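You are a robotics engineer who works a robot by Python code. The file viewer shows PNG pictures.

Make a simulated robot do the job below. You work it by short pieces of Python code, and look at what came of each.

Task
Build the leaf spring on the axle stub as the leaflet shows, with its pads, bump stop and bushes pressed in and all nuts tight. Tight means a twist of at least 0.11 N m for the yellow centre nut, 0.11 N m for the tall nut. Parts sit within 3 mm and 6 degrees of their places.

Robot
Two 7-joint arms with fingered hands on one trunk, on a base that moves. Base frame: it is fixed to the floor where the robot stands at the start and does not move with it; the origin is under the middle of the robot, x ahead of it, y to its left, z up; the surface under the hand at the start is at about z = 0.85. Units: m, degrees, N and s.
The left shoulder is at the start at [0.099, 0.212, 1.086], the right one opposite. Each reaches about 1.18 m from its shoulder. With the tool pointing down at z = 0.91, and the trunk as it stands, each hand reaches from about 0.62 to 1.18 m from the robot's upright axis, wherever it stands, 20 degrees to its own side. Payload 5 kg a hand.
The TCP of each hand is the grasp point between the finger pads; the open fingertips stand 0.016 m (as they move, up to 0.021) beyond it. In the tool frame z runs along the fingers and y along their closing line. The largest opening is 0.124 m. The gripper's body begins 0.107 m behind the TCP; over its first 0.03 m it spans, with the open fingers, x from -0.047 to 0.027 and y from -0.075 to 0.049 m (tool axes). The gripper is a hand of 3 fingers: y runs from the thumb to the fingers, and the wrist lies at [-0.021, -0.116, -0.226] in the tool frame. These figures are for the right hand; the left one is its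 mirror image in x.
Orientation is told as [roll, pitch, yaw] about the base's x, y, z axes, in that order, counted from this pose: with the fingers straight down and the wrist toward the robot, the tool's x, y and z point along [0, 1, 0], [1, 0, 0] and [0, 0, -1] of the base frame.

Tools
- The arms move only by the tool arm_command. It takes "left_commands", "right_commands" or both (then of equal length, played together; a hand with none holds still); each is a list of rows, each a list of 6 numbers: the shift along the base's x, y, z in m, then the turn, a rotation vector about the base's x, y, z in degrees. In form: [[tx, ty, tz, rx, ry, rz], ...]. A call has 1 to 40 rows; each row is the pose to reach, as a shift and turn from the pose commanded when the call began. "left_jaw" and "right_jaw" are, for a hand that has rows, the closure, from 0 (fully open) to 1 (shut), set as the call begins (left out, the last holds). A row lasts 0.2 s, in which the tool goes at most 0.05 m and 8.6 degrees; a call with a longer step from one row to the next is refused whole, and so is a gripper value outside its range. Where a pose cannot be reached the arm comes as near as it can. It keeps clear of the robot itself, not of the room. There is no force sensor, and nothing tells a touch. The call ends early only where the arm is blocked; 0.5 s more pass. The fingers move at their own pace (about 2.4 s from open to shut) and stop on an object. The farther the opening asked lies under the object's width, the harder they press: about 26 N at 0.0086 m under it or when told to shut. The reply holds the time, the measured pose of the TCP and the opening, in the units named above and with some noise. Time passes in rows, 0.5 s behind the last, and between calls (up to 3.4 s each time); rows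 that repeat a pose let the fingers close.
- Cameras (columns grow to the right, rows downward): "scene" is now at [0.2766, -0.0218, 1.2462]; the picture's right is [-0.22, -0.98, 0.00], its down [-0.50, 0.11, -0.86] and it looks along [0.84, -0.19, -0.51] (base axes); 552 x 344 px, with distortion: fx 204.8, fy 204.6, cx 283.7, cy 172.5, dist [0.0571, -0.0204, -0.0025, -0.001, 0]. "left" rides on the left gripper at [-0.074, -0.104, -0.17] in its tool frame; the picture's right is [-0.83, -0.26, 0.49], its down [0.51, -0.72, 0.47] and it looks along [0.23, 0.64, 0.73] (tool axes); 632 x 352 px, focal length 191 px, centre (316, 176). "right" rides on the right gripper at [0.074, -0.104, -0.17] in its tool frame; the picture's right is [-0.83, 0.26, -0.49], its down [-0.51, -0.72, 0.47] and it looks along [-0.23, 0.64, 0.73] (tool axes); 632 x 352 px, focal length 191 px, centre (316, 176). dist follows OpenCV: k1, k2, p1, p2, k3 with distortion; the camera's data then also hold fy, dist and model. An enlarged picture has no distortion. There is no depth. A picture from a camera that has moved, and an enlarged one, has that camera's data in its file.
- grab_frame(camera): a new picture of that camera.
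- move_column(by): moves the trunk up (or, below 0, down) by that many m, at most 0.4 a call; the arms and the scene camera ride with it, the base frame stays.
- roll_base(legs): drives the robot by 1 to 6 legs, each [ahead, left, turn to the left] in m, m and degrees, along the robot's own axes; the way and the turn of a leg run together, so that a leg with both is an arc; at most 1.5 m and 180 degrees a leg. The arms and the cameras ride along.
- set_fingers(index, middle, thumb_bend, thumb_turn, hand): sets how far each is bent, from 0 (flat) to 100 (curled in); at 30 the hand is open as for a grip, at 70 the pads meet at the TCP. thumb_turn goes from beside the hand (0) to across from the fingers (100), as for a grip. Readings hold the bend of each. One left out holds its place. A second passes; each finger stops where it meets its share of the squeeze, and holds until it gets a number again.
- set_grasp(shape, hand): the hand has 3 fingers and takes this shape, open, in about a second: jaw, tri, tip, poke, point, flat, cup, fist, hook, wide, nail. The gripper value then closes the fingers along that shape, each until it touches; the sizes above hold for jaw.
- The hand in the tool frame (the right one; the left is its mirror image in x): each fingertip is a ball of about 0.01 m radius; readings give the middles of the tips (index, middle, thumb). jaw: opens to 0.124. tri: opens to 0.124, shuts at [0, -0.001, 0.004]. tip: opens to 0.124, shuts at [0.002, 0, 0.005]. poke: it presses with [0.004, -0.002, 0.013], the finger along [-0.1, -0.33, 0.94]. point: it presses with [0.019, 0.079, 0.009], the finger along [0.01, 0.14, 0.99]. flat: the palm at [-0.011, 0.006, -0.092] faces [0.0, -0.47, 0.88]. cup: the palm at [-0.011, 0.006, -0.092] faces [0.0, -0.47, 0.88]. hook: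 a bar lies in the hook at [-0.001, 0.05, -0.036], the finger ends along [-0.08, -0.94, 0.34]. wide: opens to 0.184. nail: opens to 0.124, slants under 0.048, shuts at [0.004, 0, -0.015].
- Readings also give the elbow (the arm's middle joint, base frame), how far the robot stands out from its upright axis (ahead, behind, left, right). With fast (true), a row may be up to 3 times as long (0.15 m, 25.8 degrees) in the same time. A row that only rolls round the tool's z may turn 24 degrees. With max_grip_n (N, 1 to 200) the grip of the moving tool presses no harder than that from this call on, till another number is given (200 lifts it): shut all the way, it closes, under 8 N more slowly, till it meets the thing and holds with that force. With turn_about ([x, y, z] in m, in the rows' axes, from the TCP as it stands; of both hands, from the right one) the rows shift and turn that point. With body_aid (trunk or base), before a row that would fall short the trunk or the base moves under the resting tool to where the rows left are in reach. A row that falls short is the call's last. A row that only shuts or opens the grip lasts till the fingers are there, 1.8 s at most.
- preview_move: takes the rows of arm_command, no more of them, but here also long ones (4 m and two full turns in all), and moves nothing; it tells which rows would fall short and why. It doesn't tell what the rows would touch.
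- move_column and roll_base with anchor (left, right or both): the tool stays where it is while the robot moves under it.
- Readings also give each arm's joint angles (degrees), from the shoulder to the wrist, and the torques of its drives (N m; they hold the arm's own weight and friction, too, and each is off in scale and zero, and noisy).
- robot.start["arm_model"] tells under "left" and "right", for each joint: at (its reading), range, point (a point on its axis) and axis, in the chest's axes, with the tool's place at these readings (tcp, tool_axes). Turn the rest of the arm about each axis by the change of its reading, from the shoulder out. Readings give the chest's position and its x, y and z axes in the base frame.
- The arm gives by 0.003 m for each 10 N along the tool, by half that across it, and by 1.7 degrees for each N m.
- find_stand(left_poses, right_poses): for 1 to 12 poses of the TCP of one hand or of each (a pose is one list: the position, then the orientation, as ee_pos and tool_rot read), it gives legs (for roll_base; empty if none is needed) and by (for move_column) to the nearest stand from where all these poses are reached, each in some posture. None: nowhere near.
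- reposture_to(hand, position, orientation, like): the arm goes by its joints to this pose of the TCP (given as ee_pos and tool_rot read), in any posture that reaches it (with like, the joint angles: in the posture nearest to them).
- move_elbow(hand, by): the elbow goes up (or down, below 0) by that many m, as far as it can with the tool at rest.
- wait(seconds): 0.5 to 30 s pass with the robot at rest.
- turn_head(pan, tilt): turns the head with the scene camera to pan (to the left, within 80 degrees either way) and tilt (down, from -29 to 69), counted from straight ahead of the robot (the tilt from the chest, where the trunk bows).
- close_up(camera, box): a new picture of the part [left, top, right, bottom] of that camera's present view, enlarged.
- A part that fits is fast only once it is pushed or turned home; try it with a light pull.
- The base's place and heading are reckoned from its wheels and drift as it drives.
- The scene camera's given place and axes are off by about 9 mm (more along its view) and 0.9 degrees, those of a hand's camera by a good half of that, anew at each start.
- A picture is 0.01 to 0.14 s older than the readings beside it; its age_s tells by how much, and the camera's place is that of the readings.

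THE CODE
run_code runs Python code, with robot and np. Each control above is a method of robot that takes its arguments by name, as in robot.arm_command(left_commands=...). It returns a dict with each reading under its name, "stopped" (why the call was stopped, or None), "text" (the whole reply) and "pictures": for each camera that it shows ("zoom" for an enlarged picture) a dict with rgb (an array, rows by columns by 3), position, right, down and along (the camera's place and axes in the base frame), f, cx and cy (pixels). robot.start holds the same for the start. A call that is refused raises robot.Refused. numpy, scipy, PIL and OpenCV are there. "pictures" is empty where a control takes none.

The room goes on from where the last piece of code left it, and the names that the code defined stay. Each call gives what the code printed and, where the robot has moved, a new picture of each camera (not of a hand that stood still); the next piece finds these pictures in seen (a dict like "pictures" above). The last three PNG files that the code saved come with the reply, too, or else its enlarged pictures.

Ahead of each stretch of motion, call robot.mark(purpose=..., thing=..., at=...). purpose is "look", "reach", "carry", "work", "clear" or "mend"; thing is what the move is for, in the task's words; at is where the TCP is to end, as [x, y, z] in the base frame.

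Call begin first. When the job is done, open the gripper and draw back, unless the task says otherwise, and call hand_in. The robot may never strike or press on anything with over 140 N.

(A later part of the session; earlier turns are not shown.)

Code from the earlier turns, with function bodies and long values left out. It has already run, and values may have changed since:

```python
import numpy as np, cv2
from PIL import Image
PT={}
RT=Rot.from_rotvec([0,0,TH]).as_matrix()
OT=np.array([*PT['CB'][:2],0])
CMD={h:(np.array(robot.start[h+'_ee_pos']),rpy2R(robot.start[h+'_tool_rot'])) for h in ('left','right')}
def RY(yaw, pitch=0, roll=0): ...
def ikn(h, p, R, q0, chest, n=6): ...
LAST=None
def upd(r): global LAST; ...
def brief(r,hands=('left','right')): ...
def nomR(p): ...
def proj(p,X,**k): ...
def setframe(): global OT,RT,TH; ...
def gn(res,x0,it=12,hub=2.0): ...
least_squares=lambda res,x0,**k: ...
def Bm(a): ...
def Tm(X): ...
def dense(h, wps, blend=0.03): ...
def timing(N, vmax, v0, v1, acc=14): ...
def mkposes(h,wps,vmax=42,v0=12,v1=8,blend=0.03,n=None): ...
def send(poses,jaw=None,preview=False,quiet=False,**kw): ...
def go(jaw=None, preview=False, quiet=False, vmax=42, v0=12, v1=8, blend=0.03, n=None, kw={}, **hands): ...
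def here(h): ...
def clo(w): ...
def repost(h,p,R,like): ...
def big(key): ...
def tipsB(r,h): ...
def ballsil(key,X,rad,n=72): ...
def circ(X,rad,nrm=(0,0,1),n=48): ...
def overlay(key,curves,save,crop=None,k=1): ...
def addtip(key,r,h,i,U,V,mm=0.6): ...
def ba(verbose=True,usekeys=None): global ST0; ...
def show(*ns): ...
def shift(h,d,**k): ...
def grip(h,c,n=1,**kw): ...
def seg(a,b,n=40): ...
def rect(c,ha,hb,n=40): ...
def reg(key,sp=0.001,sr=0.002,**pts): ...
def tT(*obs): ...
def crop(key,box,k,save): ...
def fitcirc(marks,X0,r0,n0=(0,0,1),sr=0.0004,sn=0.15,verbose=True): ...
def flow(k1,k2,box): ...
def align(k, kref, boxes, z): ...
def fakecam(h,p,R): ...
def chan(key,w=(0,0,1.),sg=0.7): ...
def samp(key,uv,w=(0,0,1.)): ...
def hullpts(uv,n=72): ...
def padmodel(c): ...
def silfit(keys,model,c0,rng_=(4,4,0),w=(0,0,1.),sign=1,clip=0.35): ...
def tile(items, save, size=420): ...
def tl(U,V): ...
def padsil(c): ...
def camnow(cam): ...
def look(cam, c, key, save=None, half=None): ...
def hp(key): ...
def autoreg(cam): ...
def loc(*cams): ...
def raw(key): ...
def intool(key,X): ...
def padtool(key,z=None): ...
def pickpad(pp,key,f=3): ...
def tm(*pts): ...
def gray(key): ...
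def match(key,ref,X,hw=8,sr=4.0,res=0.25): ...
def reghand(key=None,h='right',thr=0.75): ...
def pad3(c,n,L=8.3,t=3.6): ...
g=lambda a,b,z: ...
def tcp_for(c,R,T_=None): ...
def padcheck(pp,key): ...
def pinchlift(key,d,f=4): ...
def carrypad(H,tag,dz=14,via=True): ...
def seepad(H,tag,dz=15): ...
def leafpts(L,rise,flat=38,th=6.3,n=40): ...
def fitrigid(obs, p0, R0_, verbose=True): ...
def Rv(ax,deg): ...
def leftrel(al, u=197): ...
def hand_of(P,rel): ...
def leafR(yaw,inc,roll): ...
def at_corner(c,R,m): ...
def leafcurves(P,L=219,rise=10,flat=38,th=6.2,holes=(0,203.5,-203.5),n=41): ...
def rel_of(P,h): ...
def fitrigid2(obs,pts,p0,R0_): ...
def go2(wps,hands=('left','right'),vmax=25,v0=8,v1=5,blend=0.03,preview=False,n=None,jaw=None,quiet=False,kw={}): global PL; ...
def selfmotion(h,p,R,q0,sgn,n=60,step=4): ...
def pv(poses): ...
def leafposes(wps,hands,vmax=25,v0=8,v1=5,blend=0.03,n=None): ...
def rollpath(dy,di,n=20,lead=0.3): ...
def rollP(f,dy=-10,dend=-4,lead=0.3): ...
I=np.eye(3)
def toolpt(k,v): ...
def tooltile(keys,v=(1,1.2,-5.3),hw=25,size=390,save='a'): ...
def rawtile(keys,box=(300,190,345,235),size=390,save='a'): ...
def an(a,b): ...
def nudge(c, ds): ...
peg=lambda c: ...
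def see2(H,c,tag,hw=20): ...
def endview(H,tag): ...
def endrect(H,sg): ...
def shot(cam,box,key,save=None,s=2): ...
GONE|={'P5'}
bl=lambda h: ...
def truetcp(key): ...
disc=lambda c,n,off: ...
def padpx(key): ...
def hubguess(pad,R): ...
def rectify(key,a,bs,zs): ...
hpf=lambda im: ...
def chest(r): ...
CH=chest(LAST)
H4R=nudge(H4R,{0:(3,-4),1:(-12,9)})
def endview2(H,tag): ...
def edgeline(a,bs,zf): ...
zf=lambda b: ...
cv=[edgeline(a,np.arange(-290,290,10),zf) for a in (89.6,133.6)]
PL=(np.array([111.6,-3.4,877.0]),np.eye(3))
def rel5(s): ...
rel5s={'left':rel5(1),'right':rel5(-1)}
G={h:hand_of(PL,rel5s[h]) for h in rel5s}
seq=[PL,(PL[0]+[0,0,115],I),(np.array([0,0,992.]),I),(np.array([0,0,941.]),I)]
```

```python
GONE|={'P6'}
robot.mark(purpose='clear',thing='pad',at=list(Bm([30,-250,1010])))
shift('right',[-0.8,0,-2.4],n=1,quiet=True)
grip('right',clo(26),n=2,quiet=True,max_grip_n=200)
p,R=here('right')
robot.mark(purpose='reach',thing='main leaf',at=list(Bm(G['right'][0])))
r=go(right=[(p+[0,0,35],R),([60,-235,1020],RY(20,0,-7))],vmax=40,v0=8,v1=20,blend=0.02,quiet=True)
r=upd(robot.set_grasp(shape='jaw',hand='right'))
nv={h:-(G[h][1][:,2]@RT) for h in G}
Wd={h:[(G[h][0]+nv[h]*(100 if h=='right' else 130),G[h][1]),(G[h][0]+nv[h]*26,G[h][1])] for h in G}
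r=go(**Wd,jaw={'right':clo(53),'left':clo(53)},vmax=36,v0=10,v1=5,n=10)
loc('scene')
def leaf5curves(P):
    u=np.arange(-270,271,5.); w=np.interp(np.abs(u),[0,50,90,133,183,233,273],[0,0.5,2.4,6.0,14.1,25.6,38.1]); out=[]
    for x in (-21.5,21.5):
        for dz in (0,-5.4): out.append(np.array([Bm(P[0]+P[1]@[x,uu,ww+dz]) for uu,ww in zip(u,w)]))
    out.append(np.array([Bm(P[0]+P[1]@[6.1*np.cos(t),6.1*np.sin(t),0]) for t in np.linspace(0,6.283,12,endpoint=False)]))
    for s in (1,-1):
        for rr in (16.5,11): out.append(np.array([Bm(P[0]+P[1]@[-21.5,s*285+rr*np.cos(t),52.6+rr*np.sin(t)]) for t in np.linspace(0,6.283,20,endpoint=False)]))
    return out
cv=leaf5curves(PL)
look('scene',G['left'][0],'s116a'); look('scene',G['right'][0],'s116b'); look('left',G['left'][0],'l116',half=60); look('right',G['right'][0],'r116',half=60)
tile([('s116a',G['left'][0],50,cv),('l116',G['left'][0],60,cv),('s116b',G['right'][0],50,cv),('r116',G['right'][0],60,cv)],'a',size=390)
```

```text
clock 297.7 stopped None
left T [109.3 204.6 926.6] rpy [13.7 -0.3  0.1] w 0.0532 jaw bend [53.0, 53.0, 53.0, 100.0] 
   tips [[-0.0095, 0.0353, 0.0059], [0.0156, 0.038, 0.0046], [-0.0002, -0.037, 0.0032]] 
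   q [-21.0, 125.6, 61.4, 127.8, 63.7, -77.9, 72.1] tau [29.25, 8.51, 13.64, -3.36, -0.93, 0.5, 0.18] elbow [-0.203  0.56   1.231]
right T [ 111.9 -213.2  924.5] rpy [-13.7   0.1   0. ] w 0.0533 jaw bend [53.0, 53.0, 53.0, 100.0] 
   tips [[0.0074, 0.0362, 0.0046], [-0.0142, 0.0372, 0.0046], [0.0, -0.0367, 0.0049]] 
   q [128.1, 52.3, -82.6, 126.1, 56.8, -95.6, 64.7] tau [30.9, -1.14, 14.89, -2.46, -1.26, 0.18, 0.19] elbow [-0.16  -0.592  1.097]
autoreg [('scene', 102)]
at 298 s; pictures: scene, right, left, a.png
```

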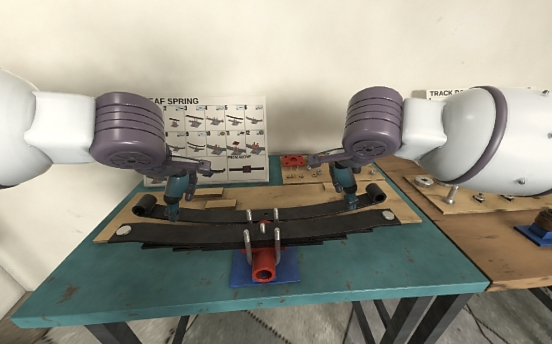

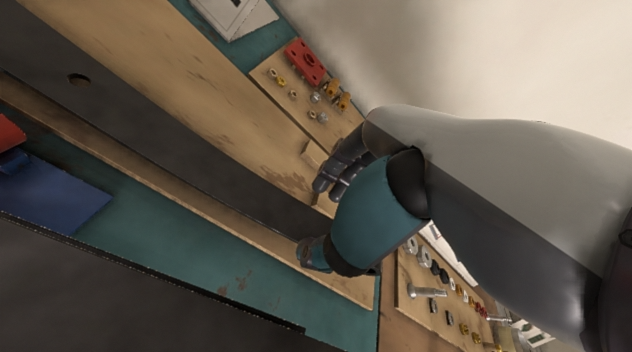

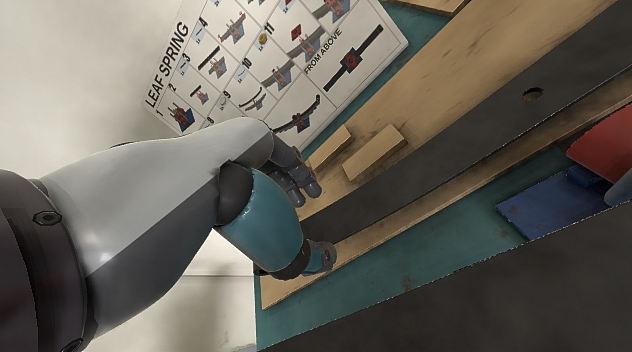

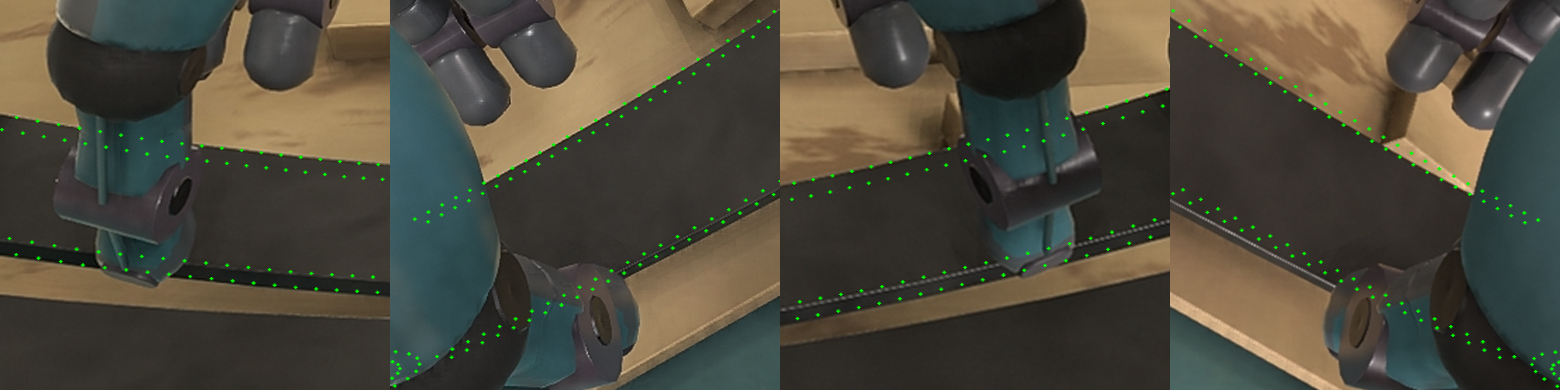

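```python
print(G, nv, PL)
print(here('left'),here('right'))
```

```text
{'left': (array([112.6   , 211.2422, 899.7567]), array([[ 0.3764,  0.9218,  0.0925],
       [ 0.8952, -0.3876,  0.2199],
       [ 0.2385,  0.    , -0.9711]])), 'right': (array([ 112.6   , -218.0422,  899.7567]), array([[ 0.3764,  0.9218, -0.0925],
       [ 0.8952, -0.3876, -0.2199],
       [-0.2385,  0.    , -0.9711]]))} {'left': array([-0.    , -0.2385,  0.9711]), 'right': array([0.    , 0.2385, 0.9711])} (array([111.6,  -3.4, 877. ]), array([[1., 0., 0.],
       [0., 1., 0.],
       [0., 0., 1.]]))
(array([112.6   , 205.0403, 925.0062]), array([[ 0.3764,  0.9218,  0.0925],
       [ 0.8952, -0.3876,  0.2199],
       [ 0.2385,  0.    , -0.9711]])) (array([ 112.6   , -211.8403,  925.0062]), array([[ 0.3764,  0.9218, -0.0925],
       [ 0.8952, -0.3876, -0.2199],
       [-0.2385,  0.    , -0.9711]]))
at 298 s; pictures: none, as the robot has not moved
```

```python
print(list(seen.keys()))
for c in ['scene','left','right']:
    r=robot.grab_frame(camera=c); im=r['pictures'][c]['rgb']
    Image.fromarray(im).resize((im.shape[1]*2,im.shape[0]*2),Image.BICUBIC).save(c+'_now.png')
```

```text
['scene', 'right', 'left']
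at 298 s; pictures: scene_now.png, left_now.png, right_now.png
```

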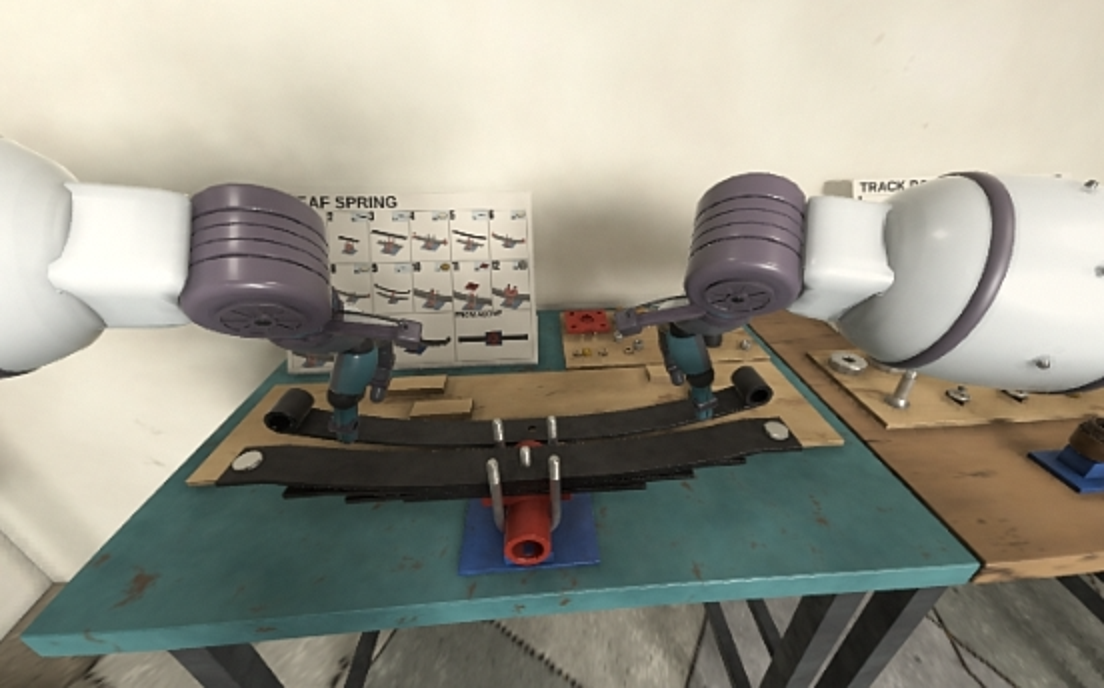

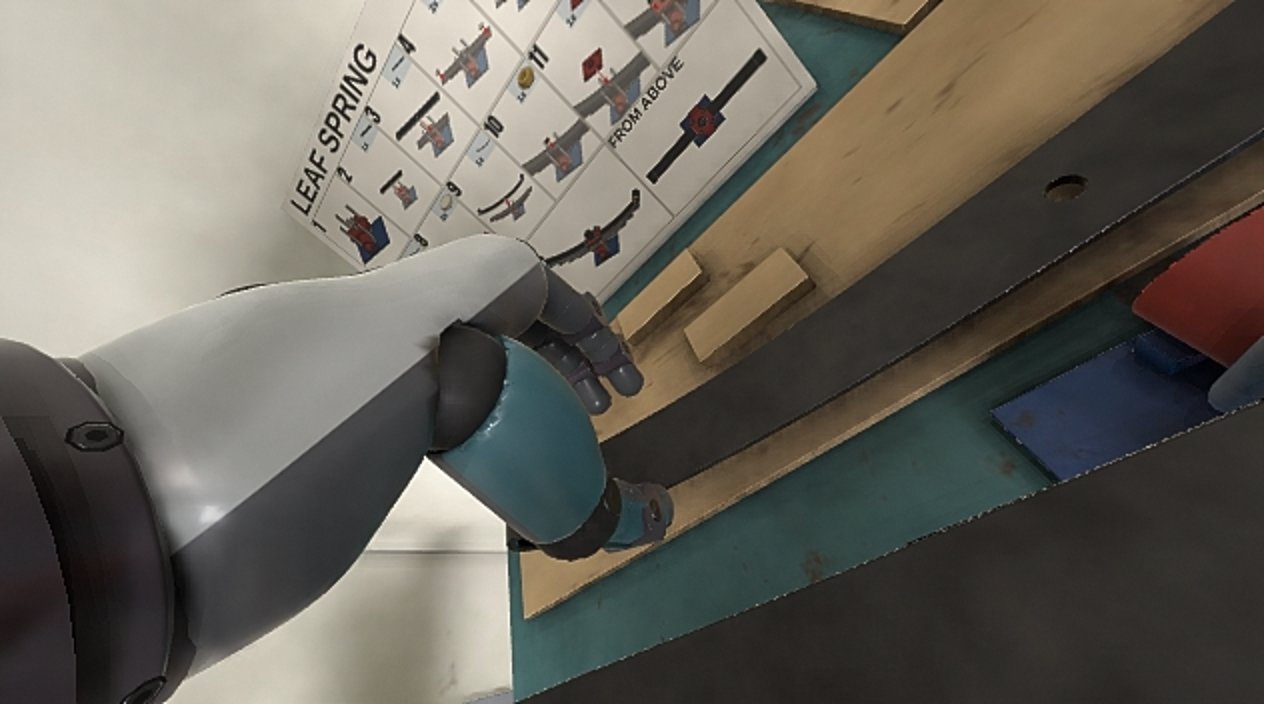

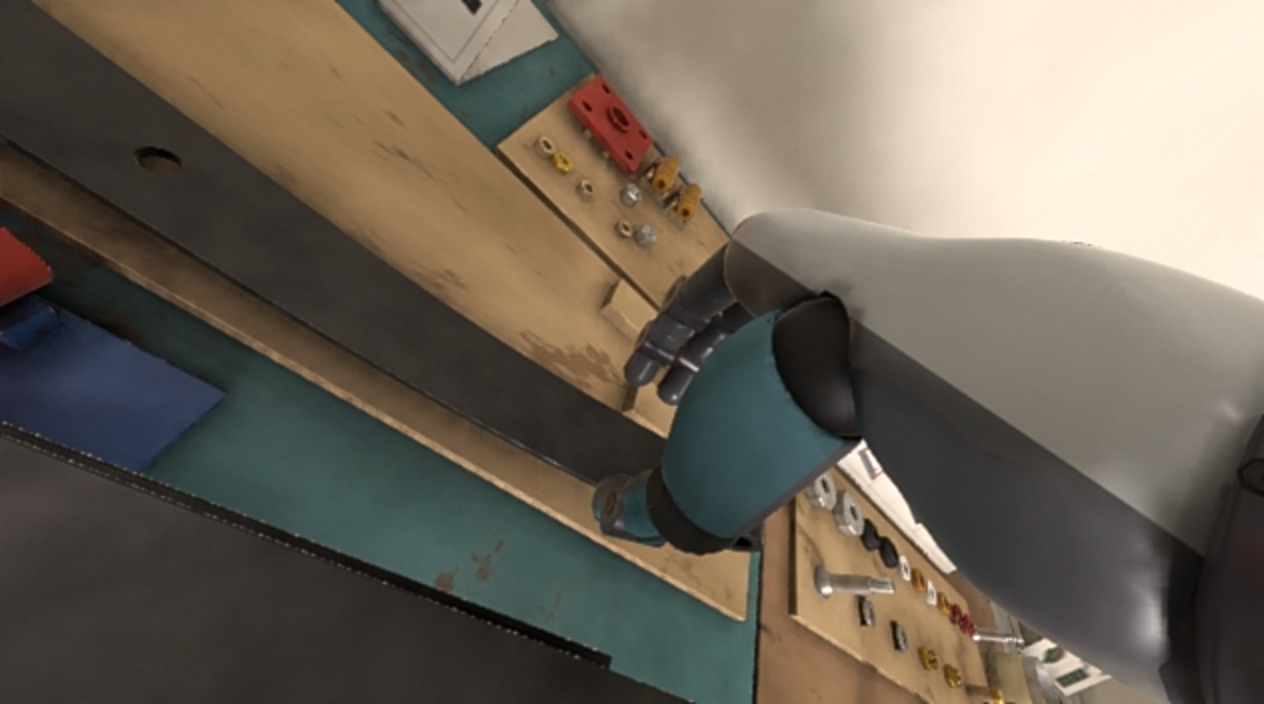

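```python
A=[];B=[]
for i in range(5):
    r=robot.grab_frame(camera='left')
    if 'left_ee_pos' in r: A.append(Tm(r['left_ee_pos'])); B.append(Tm(r['right_ee_pos']))
print(list(r.keys()))
if A: print(np.mean(A,0),np.mean(B,0))
brief(LAST)
print([Tm(x).round(1) for x in tipsB(LAST,'left')],[Tm(x).round(1) for x in tipsB(LAST,'right')])
```

```text
['stopped', 'text', 'taken', 'pictures']
clock 297.7 stopped None
left T [109.3 204.6 926.6] rpy [13.7 -0.3  0.1] w 0.0532 jaw bend [53.0, 53.0, 53.0, 100.0] 
   tips [[-0.0095, 0.0353, 0.0059], [0.0156, 0.038, 0.0046], [-0.0002, -0.037, 0.0032]] 
   q [-21.0, 125.6, 61.4, 127.8, 63.7, -77.9, 72.1] tau [29.25, 8.51, 13.64, -3.36, -0.93, 0.5, 0.18] elbow [-0.203  0.56   1.231]
right T [ 111.9 -213.2  924.5] rpy [-13.7   0.1   0. ] w 0.0533 jaw bend [53.0, 53.0, 53.0, 100.0] 
   tips [[0.0074, 0.0362, 0.0046], [-0.0142, 0.0372, 0.0046], [0.0, -0.0367, 0.0049]] 
   q [128.1, 52.3, -82.6, 126.1, 56.8, -95.6, 64.7] tau [30.9, -1.14, 14.89, -2.46, -1.26, 0.18, 0.19] elbow [-0.16  -0.592  1.097]
[array([144.7, 196.9, 918.8]), array([147.3, 220.9, 926. ]), array([ 72.4, 205.1, 923.2])] [array([ 148.1, -207.1,  918.2]), array([ 149.1, -228.1,  923.3]), array([  75.2, -214.4,  919.8])]
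at 298 s; pictures: none, as the robot has not moved
```

```python
robot.mark(purpose='reach',thing='main leaf',at=list(Bm(G['right'][0])))
r=go(left=[(G['left'][0]+[0.5,0,-0.3],G['left'][1])],right=[(G['right'][0]+[0,0,-0.3],G['right'][1])],vmax=12,v0=8,v1=4)
print([Tm(x).round(1) for x in tipsB(LAST,'left')],[Tm(x).round(1) for x in tipsB(LAST,'right')])
loc('scene')
cl=G['left'][0];cr=G['right'][0]
look('scene',cl,'sl5a');look('scene',cr,'sl5b');look('left',cl,'ll5a',half=60);look('right',cr,'rl5a',half=60)
tile([('sl5a',cl,45,leaf5curves(PL)),('sl5b',cr,45,leaf5curves(PL))],'a',size=600)
tile([('ll5a',cl,55,leaf5curves(PL)),('rl5a',cr,55,leaf5curves(PL))],'b',size=600)
```

```text
Traceback (most recent call last):
  File "code226", line 1, in <module>
    robot.mark(purpose='reach',thing='main leaf',at=list(Bm(G['right'][0])))
                                                         ~~^^^^^^^^^^^^^^^
  File "code24", line 6, in Bm
    def Bm(a): return B(np.asarray(a,float)/1000)
                      ~^^^^^^^^^^^^^^^^^^^^^^^^^^
TypeError: 'list' object is not callable
at 298 s; pictures: none, as the robot has not moved
```

```python
import types
def B(x): return OT+np.asarray(x,float)@RT.T
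print(Tm(Bm([1,2,900])))
# names used as globals by helpers
used=set()
for k,v in list(globals().items()):
    if isinstance(v,types.FunctionType): used|=set(v.__code__.co_names)
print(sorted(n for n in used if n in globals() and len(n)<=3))
robot.mark(purpose='reach',thing='main leaf',at=list(Bm(G['right'][0])))
r=go(left=[(G['left'][0]+[0.5,0,-0.3],G['left'][1])],right=[(G['right'][0]+[0,0,-0.3],G['right'][1])],vmax=12,v0=8,v1=4)
print([Tm(x).round(1) for x in tipsB(LAST,'left')],[Tm(x).round(1) for x in tipsB(LAST,'right')])
loc('scene')
cl=G['left'][0];cr=G['right'][0]
look('scene',cl,'sl5a');look('scene',cr,'sl5b');look('left',cl,'ll5a',half=60);look('right',cr,'rl5a',half=60)
tile([('sl5a',cl,45,leaf5curves(PL)),('sl5b',cr,45,leaf5curves(PL))],'a',size=600)
tile([('ll5a',cl,55,leaf5curves(PL)),('rl5a',cr,55,leaf5curves(PL))],'b',size=600)
```

```text
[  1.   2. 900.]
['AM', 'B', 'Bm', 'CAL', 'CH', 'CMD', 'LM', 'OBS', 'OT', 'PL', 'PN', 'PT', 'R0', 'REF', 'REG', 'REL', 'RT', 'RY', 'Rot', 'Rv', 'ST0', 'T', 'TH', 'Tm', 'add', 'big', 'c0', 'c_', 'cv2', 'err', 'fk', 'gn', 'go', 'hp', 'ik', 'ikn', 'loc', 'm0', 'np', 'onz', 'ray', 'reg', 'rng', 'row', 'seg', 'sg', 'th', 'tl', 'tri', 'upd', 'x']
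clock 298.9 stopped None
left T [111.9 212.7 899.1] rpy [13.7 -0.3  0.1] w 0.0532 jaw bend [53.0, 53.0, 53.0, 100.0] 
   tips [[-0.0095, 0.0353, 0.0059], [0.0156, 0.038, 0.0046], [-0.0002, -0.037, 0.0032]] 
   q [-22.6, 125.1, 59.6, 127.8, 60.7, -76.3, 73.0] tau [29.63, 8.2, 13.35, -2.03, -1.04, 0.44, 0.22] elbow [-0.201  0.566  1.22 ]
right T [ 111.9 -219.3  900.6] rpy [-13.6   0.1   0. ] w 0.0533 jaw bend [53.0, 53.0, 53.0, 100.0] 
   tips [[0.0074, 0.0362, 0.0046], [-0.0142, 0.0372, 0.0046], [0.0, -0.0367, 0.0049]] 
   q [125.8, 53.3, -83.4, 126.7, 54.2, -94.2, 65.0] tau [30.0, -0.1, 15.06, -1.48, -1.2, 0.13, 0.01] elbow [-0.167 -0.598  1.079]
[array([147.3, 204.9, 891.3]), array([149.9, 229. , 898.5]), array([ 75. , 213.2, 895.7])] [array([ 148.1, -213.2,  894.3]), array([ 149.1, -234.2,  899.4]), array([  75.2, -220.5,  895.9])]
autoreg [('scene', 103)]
at 299 s; pictures: scene, right, left, a.png, b.png
```

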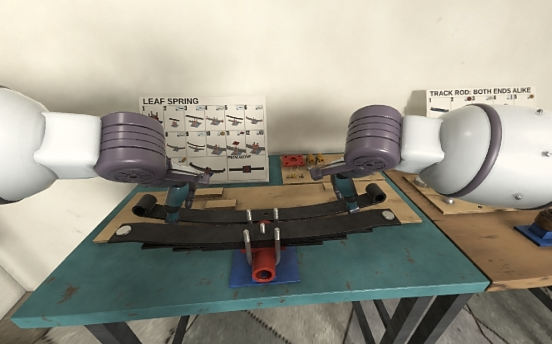

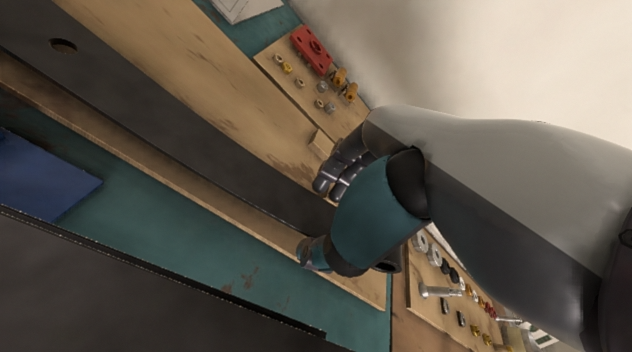

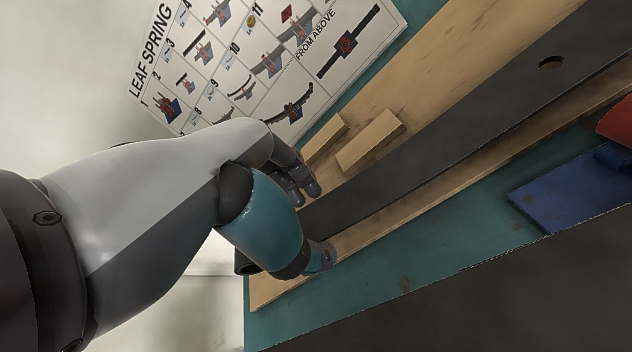

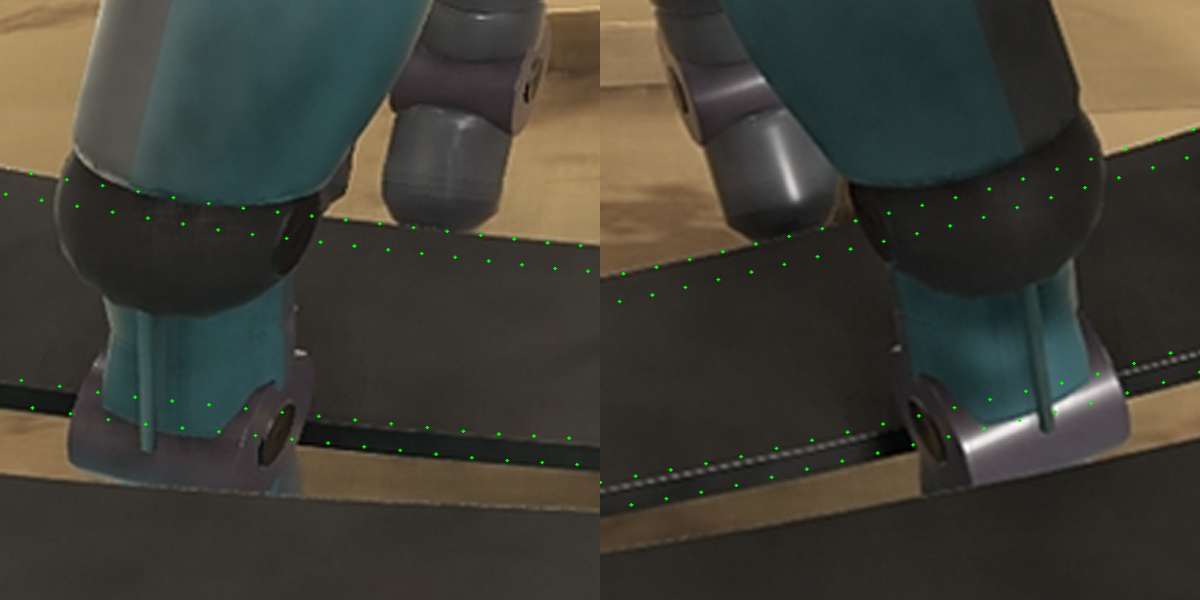

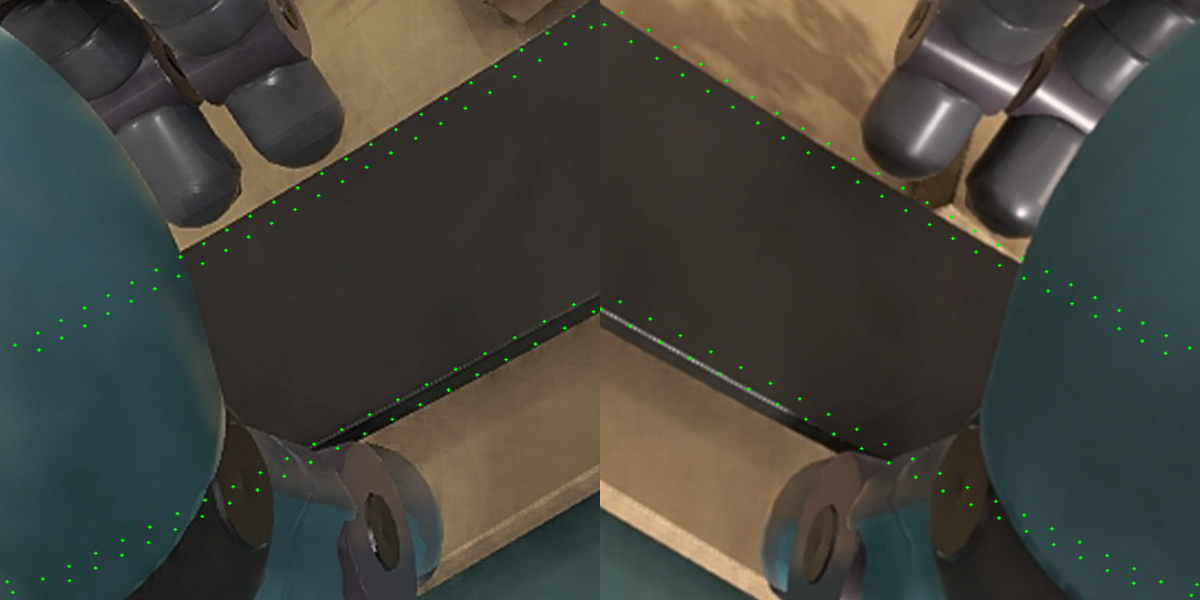

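```python
robot.mark(purpose='reach',thing='main leaf',at=list(Bm(G['right'][0])))
pr_=(CMD['right'][0]+Bm([-0.4,0,-1.0])-Bm([0,0,0]),CMD['right'][1])
r=send({'left':[CMD['left']]*3,'right':[pr_]*3},{'left':1,'right':1},max_grip_n=200)
print([Tm(x).round(1) for x in tipsB(LAST,'left')],[Tm(x).round(1) for x in tipsB(LAST,'right')])
loc('scene')
look('scene',cl,'sl5a');look('scene',cr,'sl5b');look('left',cl,'ll5a',half=60);look('right',cr,'rl5a',half=60)
tile([('sl5a',cl,45,leaf5curves(PL)),('sl5b',cr,45,leaf5curves(PL))],'a',size=600)
tile([('ll5a',cl,55,leaf5curves(PL)),('rl5a',cr,55,leaf5curves(PL))],'b',size=600)
```

```text
clock 300.1 stopped None
left T [111.9 212.8 899. ] rpy [13.8 -0.4  0. ] w 0.0396 jaw bend [59.0, 59.0, 56.0, 100.0] 
   tips [[-0.009, 0.0262, 0.0053], [0.0156, 0.0269, 0.0053], [0.0003, -0.0336, 0.0031]] 
   q [-22.6, 125.1, 59.5, 127.9, 60.7, -76.3, 73.0] tau [29.3, 8.61, 14.01, -2.53, -1.08, 0.35, 0.2] elbow [-0.201  0.566  1.22 ]
right T [ 111.3 -218.   899.8] rpy [-13.7   0.1   0.1] w 0.0396 jaw bend [59.0, 59.0, 55.0, 100.0] 
   tips [[0.0091, 0.0259, 0.005], [-0.0155, 0.0266, 0.0052], [0.0004, -0.0356, 0.0044]] 
   q [125.7, 53.1, -83.4, 126.6, 54.1, -94.2, 65.1] tau [29.59, -0.69, 15.99, -1.37, -1.26, 0.15, 0.21] elbow [-0.169 -0.595  1.081]
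[array([138.1, 205.3, 891.9]), array([138.8, 229.2, 897.8]), array([ 78.3, 213.8, 895.8])] [array([ 137.2, -210.2,  892.7]), array([ 137.9, -234.2,  898.4]), array([  75.7, -218.7,  895.5])]
autoreg [('scene', 101)]
at 300 s; pictures: scene, right, left, a.png, b.png
```

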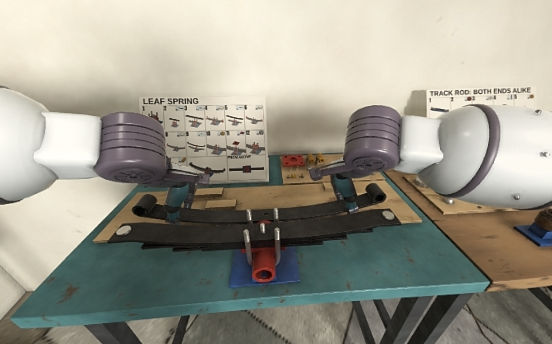

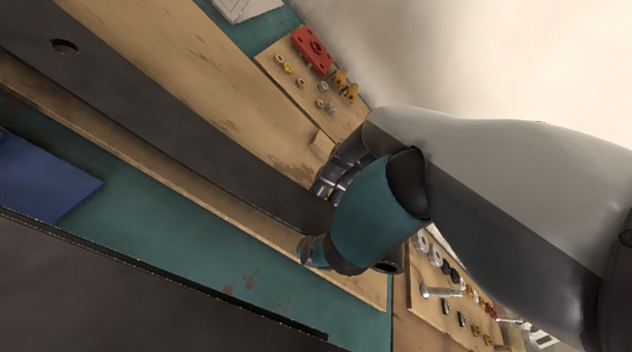

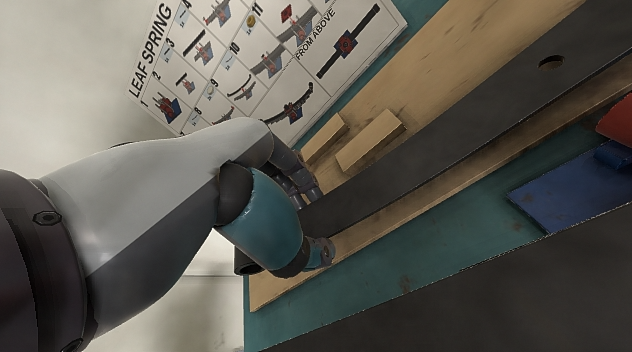

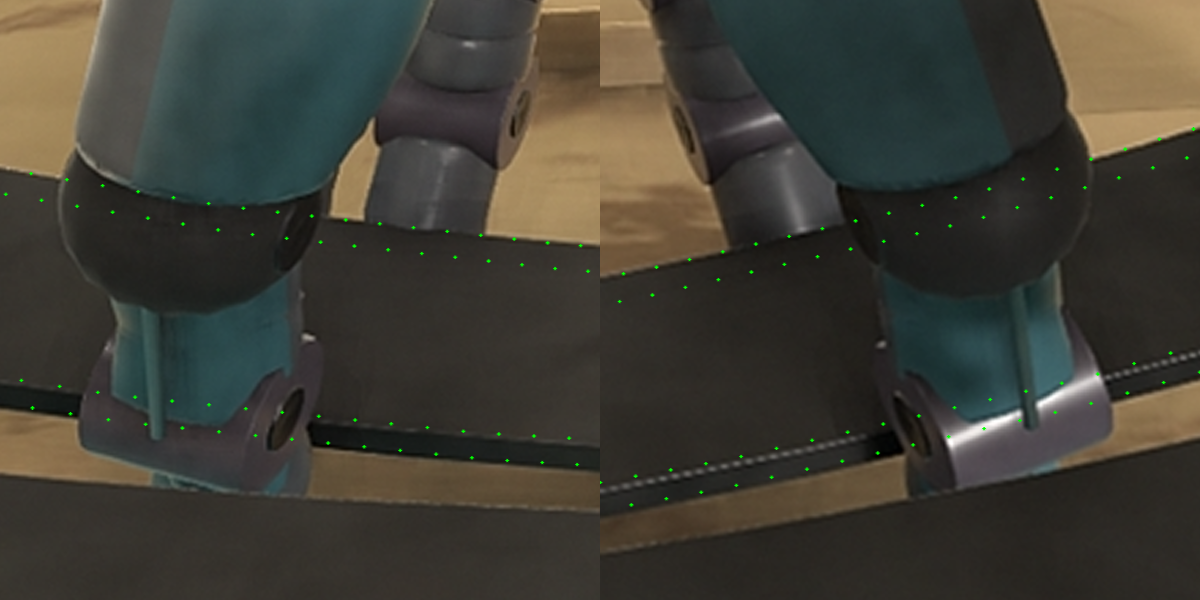

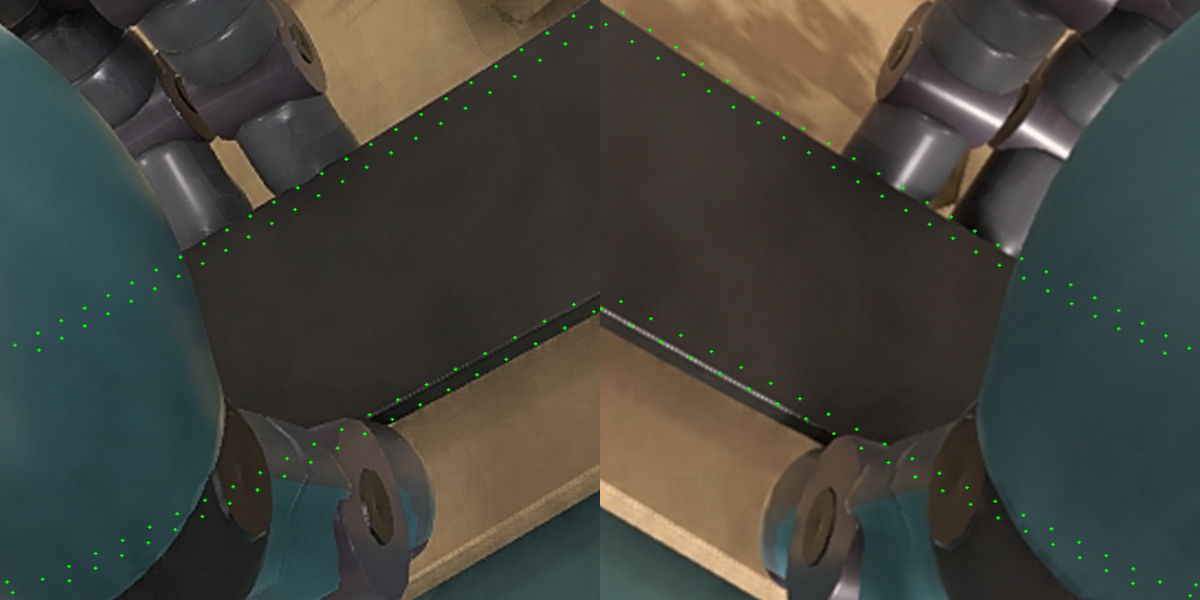

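```python
REL={h:rel_of(PL,h) for h in ('left','right')}
robot.mark(purpose='carry',thing='main leaf',at=list(Bm([1,-215,964])))
r=go2([(PL[0]+[0,0,30],I)],vmax=14,v0=5,v1=8)
loc('scene')
c=PL[0]
cl=PL[0]+[0,250,30];cr=PL[0]+[0,-250,30]
look('scene',cl,'sl5a');look('scene',cr,'sl5b');look('left',c,'ll5a',half=60);look('right',c,'rl5a',half=60)
tile([('sl5a',cl,65,leaf5curves(PL)),('sl5b',cr,65,leaf5curves(PL))],'a',size=600)
tile([('ll5a',c,55,leaf5curves(PL)),('rl5a',c,55,leaf5curves(PL))],'b',size=600)
```

```text
clock 301.4 stopped None
left T [112.2 211.7 929.2] rpy [13.8 -0.1  0.2] w 0.0364 jaw bend [60.0, 59.0, 57.0, 100.0] 
   tips [[-0.0078, 0.0264, 0.005], [0.0151, 0.0258, 0.0047], [0.0003, -0.0324, 0.0041]] 
   q [-21.0, 124.7, 61.7, 127.4, 63.9, -77.9, 70.8] tau [34.42, 9.7, 16.97, -3.72, -1.5, 0.85, 0.25] elbow [-0.208  0.568  1.23 ]
right T [ 113.1 -218.2  926.6] rpy [-13.6   0.1   0. ] w 0.0355 jaw bend [60.0, 60.0, 57.0, 100.0] 
   tips [[0.0091, 0.025, 0.0043], [-0.0145, 0.0258, 0.0049], [-0.0002, -0.0339, 0.0034]] 
   q [128.2, 52.9, -82.4, 126.1, 57.0, -95.4, 64.1] tau [34.88, -2.17, 18.7, -1.73, -1.89, 0.67, 0.21] elbow [-0.163 -0.595  1.097]
autoreg [('scene', 86)]
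at 301 s; pictures: scene, right, left, a.png, b.png
```

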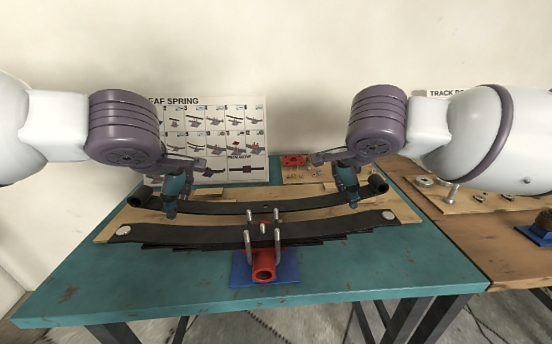

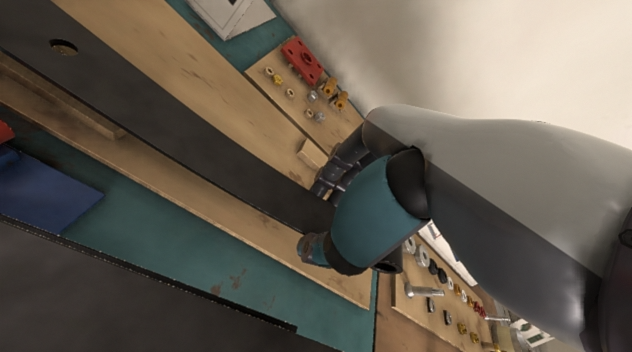

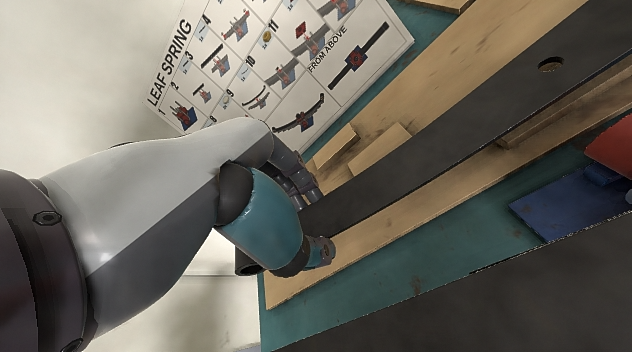

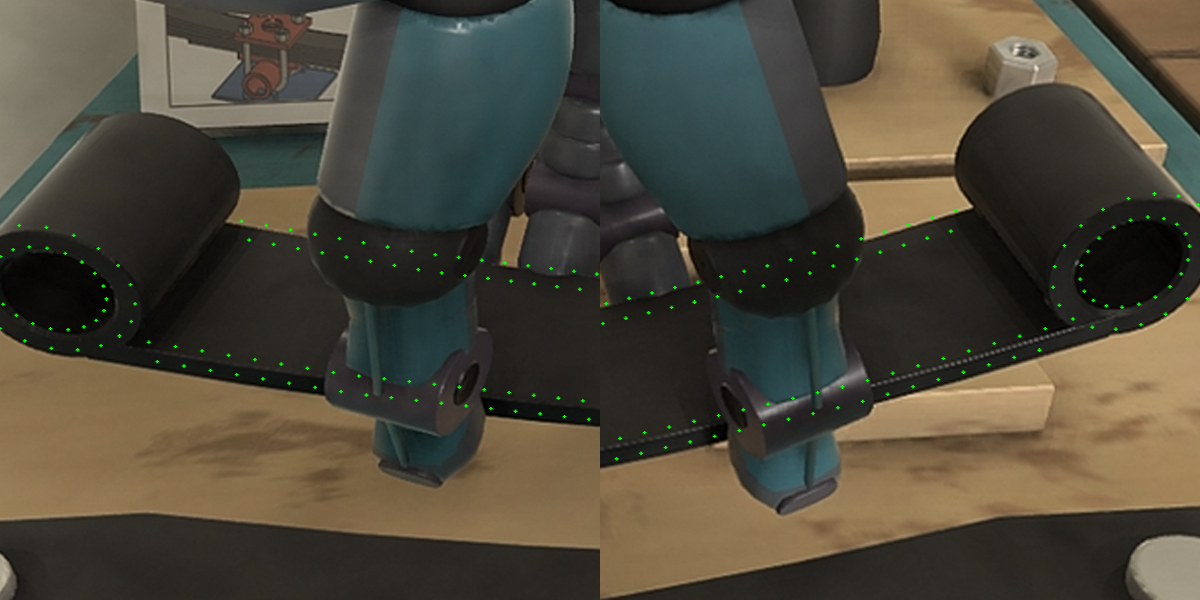

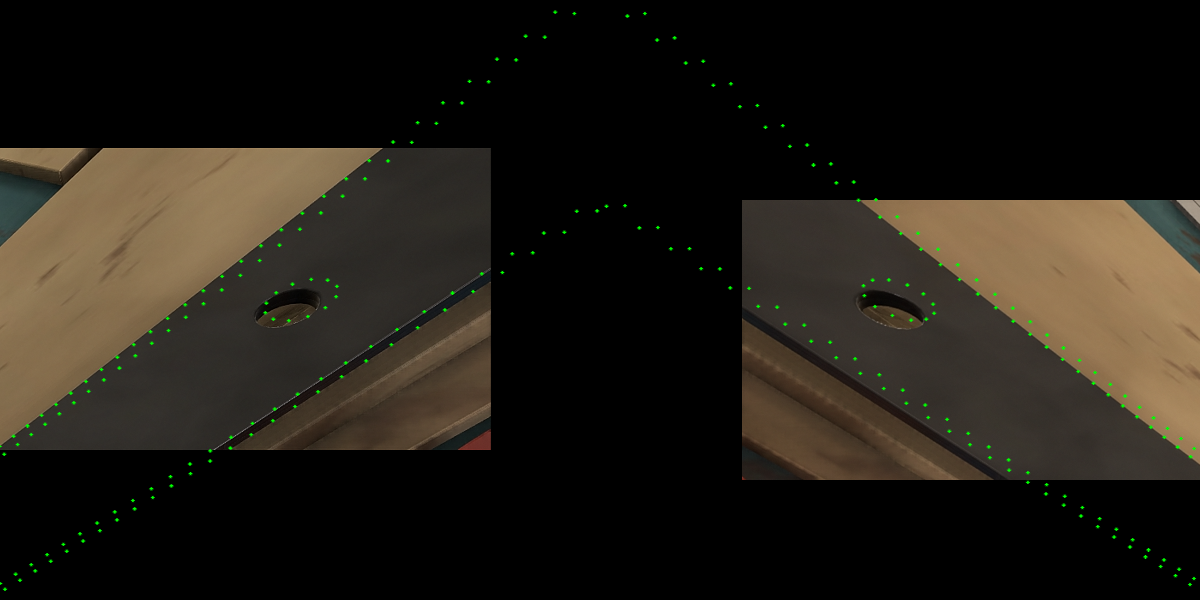

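```python
r=go2([(np.array([108,-3,992.]),I),(np.array([10,0,992.]),I),(np.array([0,0,979.]),I)],vmax=25,v0=8,v1=5,blend=0.025)
loc('scene')
c=PL[0]
cl=PL[0]+[0,250,30];cr=PL[0]+[0,-250,30]
look('scene',cl,'sl5a');look('scene',cr,'sl5b');look('scene',c,'sl5c');look('left',c,'ll5a',half=60);look('right',c,'rl5a',half=60)
tile([('sl5a',cl,65,leaf5curves(PL)),('sl5b',cr,65,leaf5curves(PL))],'a',size=600)
tile([('sl5c',c,45,leaf5curves(PL)),('ll5a',c,45,leaf5curves(PL)),('rl5a',c,45,leaf5curves(PL))],'b',size=520)
```

```text
clock 303.9 stopped None
left T [  -1.7  214.6 1001.2] rpy [13.8 -0.4  0.1] w 0.0362 jaw bend [60.0, 59.0, 57.0, 100.0] 
   tips [[-0.0078, 0.0264, 0.005], [0.0151, 0.0258, 0.0047], [0.0003, -0.0324, 0.0041]] 
   q [-11.1, 118.2, 66.1, 140.4, 73.9, -87.0, 72.4] tau [26.6, 13.59, 14.21, -4.61, -1.54, 0.87, 0.42] elbow [-0.273  0.595  1.248]
right T [   0.3 -215.3  999.6] rpy [-13.5   0.    0. ] w 0.0354 jaw bend [60.0, 60.0, 57.0, 100.0] 
   tips [[0.0091, 0.025, 0.0043], [-0.0145, 0.0258, 0.0049], [-0.0002, -0.0339, 0.0034]] 
   q [133.6, 55.8, -75.3, 139.0, 68.9, -105.6, 70.9] tau [30.41, -4.52, 15.82, -6.11, -1.81, 0.62, 0.03] elbow [-0.19  -0.611  1.135]
autoreg [('scene', 92)]
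at 304 s; pictures: scene, right, left, a.png, b.png
```

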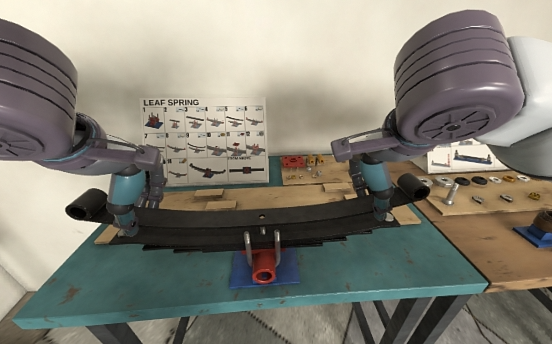

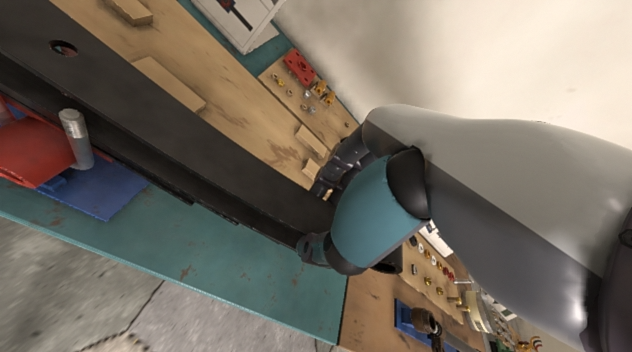

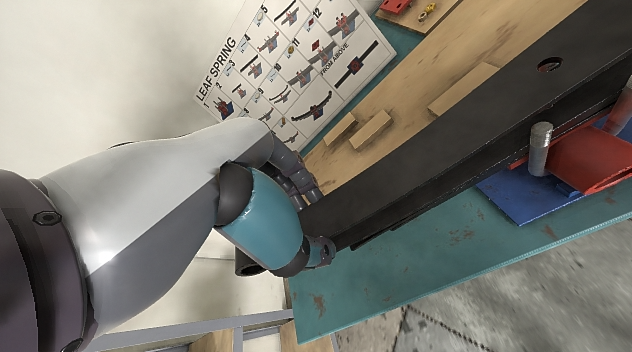

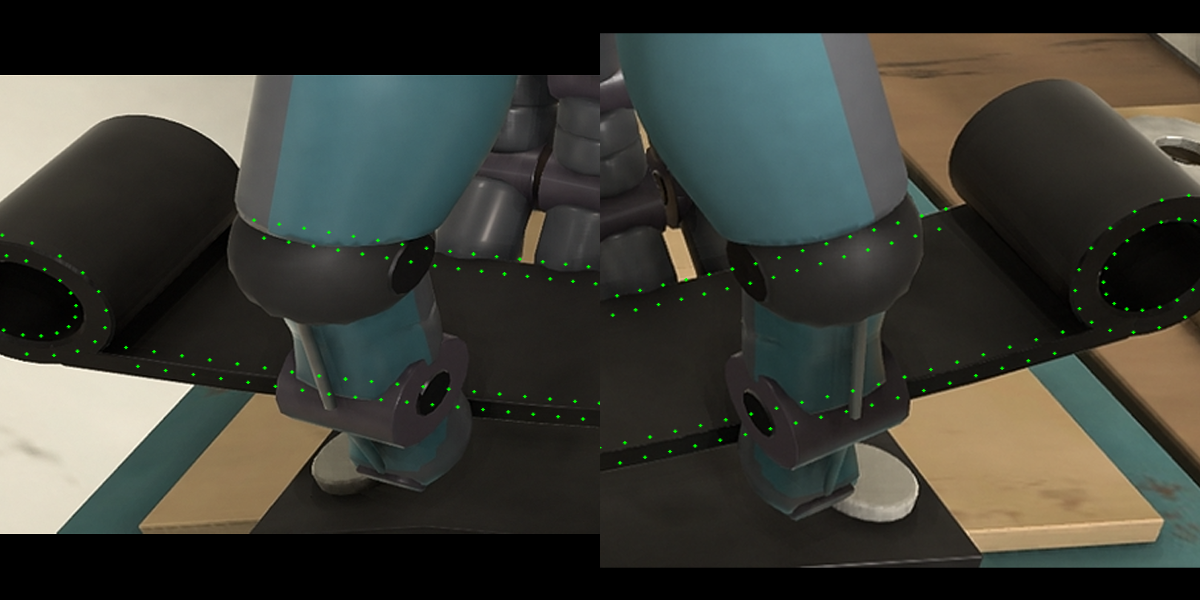

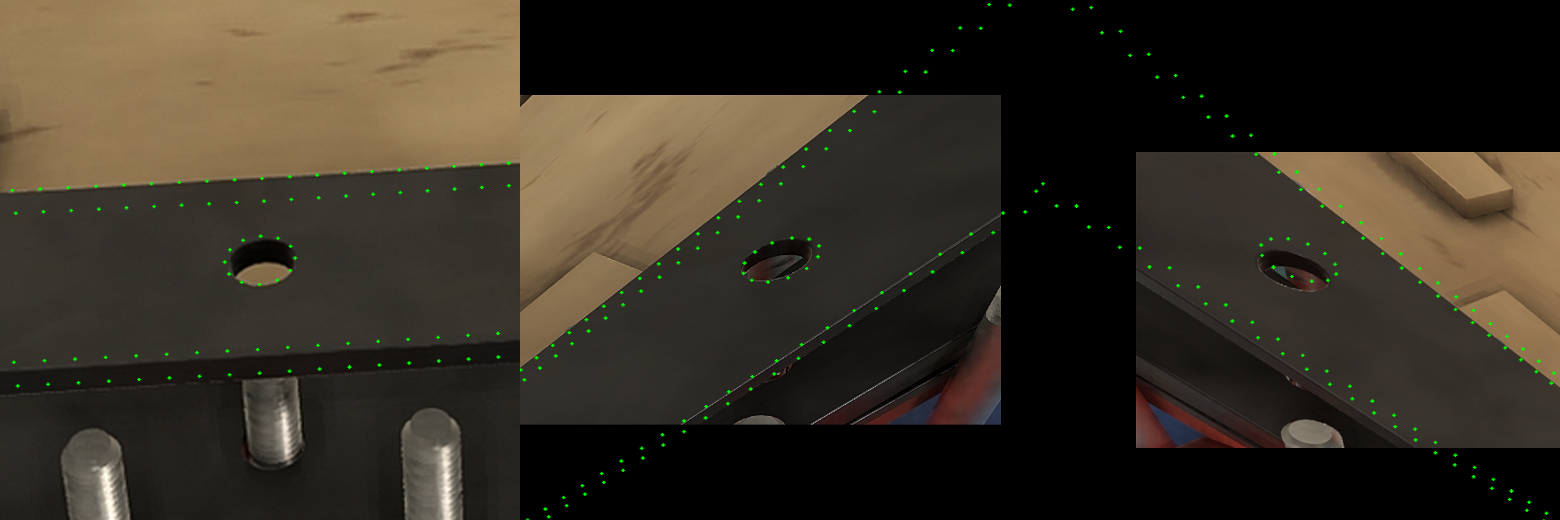

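```python
print({k:Tm(v).round(1).tolist() for k,v in PT.items()})
shot('left',[470,20,632,170],'l5h'); shot('right',[0,10,162,160],'r5h')
UC=[circ(Bm([sa*28.2,sb*28.2,966]),.0042,n=12) for sa in (1,-1) for sb in (1,-1)]
tile([('l5h',[-14,10,970],40,leaf5curves(PL)+UC),('r5h',[-14,-10,970],40,leaf5curves(PL)+UC)],'b',size=780)
```

```text
{'BDfr': [79.0, -412.5, 856.9], 'BPbr': [58.8, -69.9, 852.9], 'BPfl': [-59.7, 69.2, 853.8], 'CB': [0.0, 0.0, 952.2], 'HBL': [458.6, -84.0, 872.9], 'HBR': [458.9, -140.5, 872.9], 'HFL': [402.2, -83.9, 873.0], 'HFR': [402.3, -140.4, 872.9], 'L1bl': [198.6, -169.5, 877.4], 'L1br': [197.5, -407.4, 877.7], 'L1c': [176.3, -288.5, 877.5], 'L1fl': [155.0, -169.0, 876.5], 'L1fr': [154.4, -407.6, 877.0], 'L2a': [239.7, -71.7, 878.2], 'L2b': [238.1, -379.6, 878.3], 'L2c': [238.9, -225.5, 877.4], 'L3b': [241.4, -27.6, 887.5], 'L4b': [176.3, -127.3, 900.4], 'L5c': [111.6, -3.4, 877.3], 'N1': [367.5, -165.3, 871.2], 'N2': [336.1, -197.2, 871.2], 'N3': [420.7, -379.6, 871.4], 'N4': [317.2, -388.8, 871.3], 'P1': [316.2, -150.2, 865.3], 'P2': [343.7, -232.9, 865.4], 'P3': [335.0, -269.1, 865.4], 'P4': [390.4, -261.3, 865.3], 'P5': [430.8, -285.7, 865.5], 'P6': [477.3, -321.0, 865.4], 'R1': [321.7, -83.7, 865.0], 'R2': [321.7, -129.6, 865.3], 'R3': [321.8, -176.2, 865.1], 'R4': [428.9, -319.9, 865.2], 'R5': [428.9, -360.0, 865.0], 'R6': [428.7, -400.6, 864.8], 'SBL': [21.1, 44.7, 909.9], 'SBR': [21.2, -45.0, 909.9], 'SFL': [-21.7, 44.5, 910.3], 'SFR': [-21.9, -44.7, 910.0], 'TRbr': [496.3, -420.0, 857.5], 'TRfr': [282.7, -419.1, 857.3], 'UBL': [28.2, 28.4, 966.0], 'UBR': [28.2, -27.8, 966.3], 'UFL': [-28.1, 28.2, 966.0], 'UFR': [-28.0, -28.2, 966.0], 'Y': [323.5, -100.9, 865.1], 'L3c': [241.3, 175.9, 877.3], 'L4c': [176.4, 126.2, 877.5], 'BDfl': [78.9,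 403.7, 857.2], 'BPbl': [58.6, 69.0, 853.5], 'BPfr': [-59.9, -69.7, 853.2], 'EyeL': [90.7, 281.3, 929.7], 'EyeR': [90.3, -288.3, 929.8], 'L3a': [241.6, 379.4, 887.2], 'L4a': [176.8, 379.7, 900.4], 'hR': [-4.5, -152.6, 923.5], 'cb': [17.2, -168.1, 923.5], '_l230': [46.4, -198.2, 849.0], '_l231': [146.8, -293.2, 870.0], '_l232': [0.9, -323.6, 849.0], '_s230': [15.1, -187.5, 849.0], '_s231': [150.7, -133.8, 900.0], '_s232': [32.0, -252.0, 849.0], 'PF': [214.1, 95.0, 865.4], 'BK4': [193.4, 84.4, 870.0], 'BK4f': [161.4, 84.6, 870.1]}
at 304 s; pictures: b.png
```

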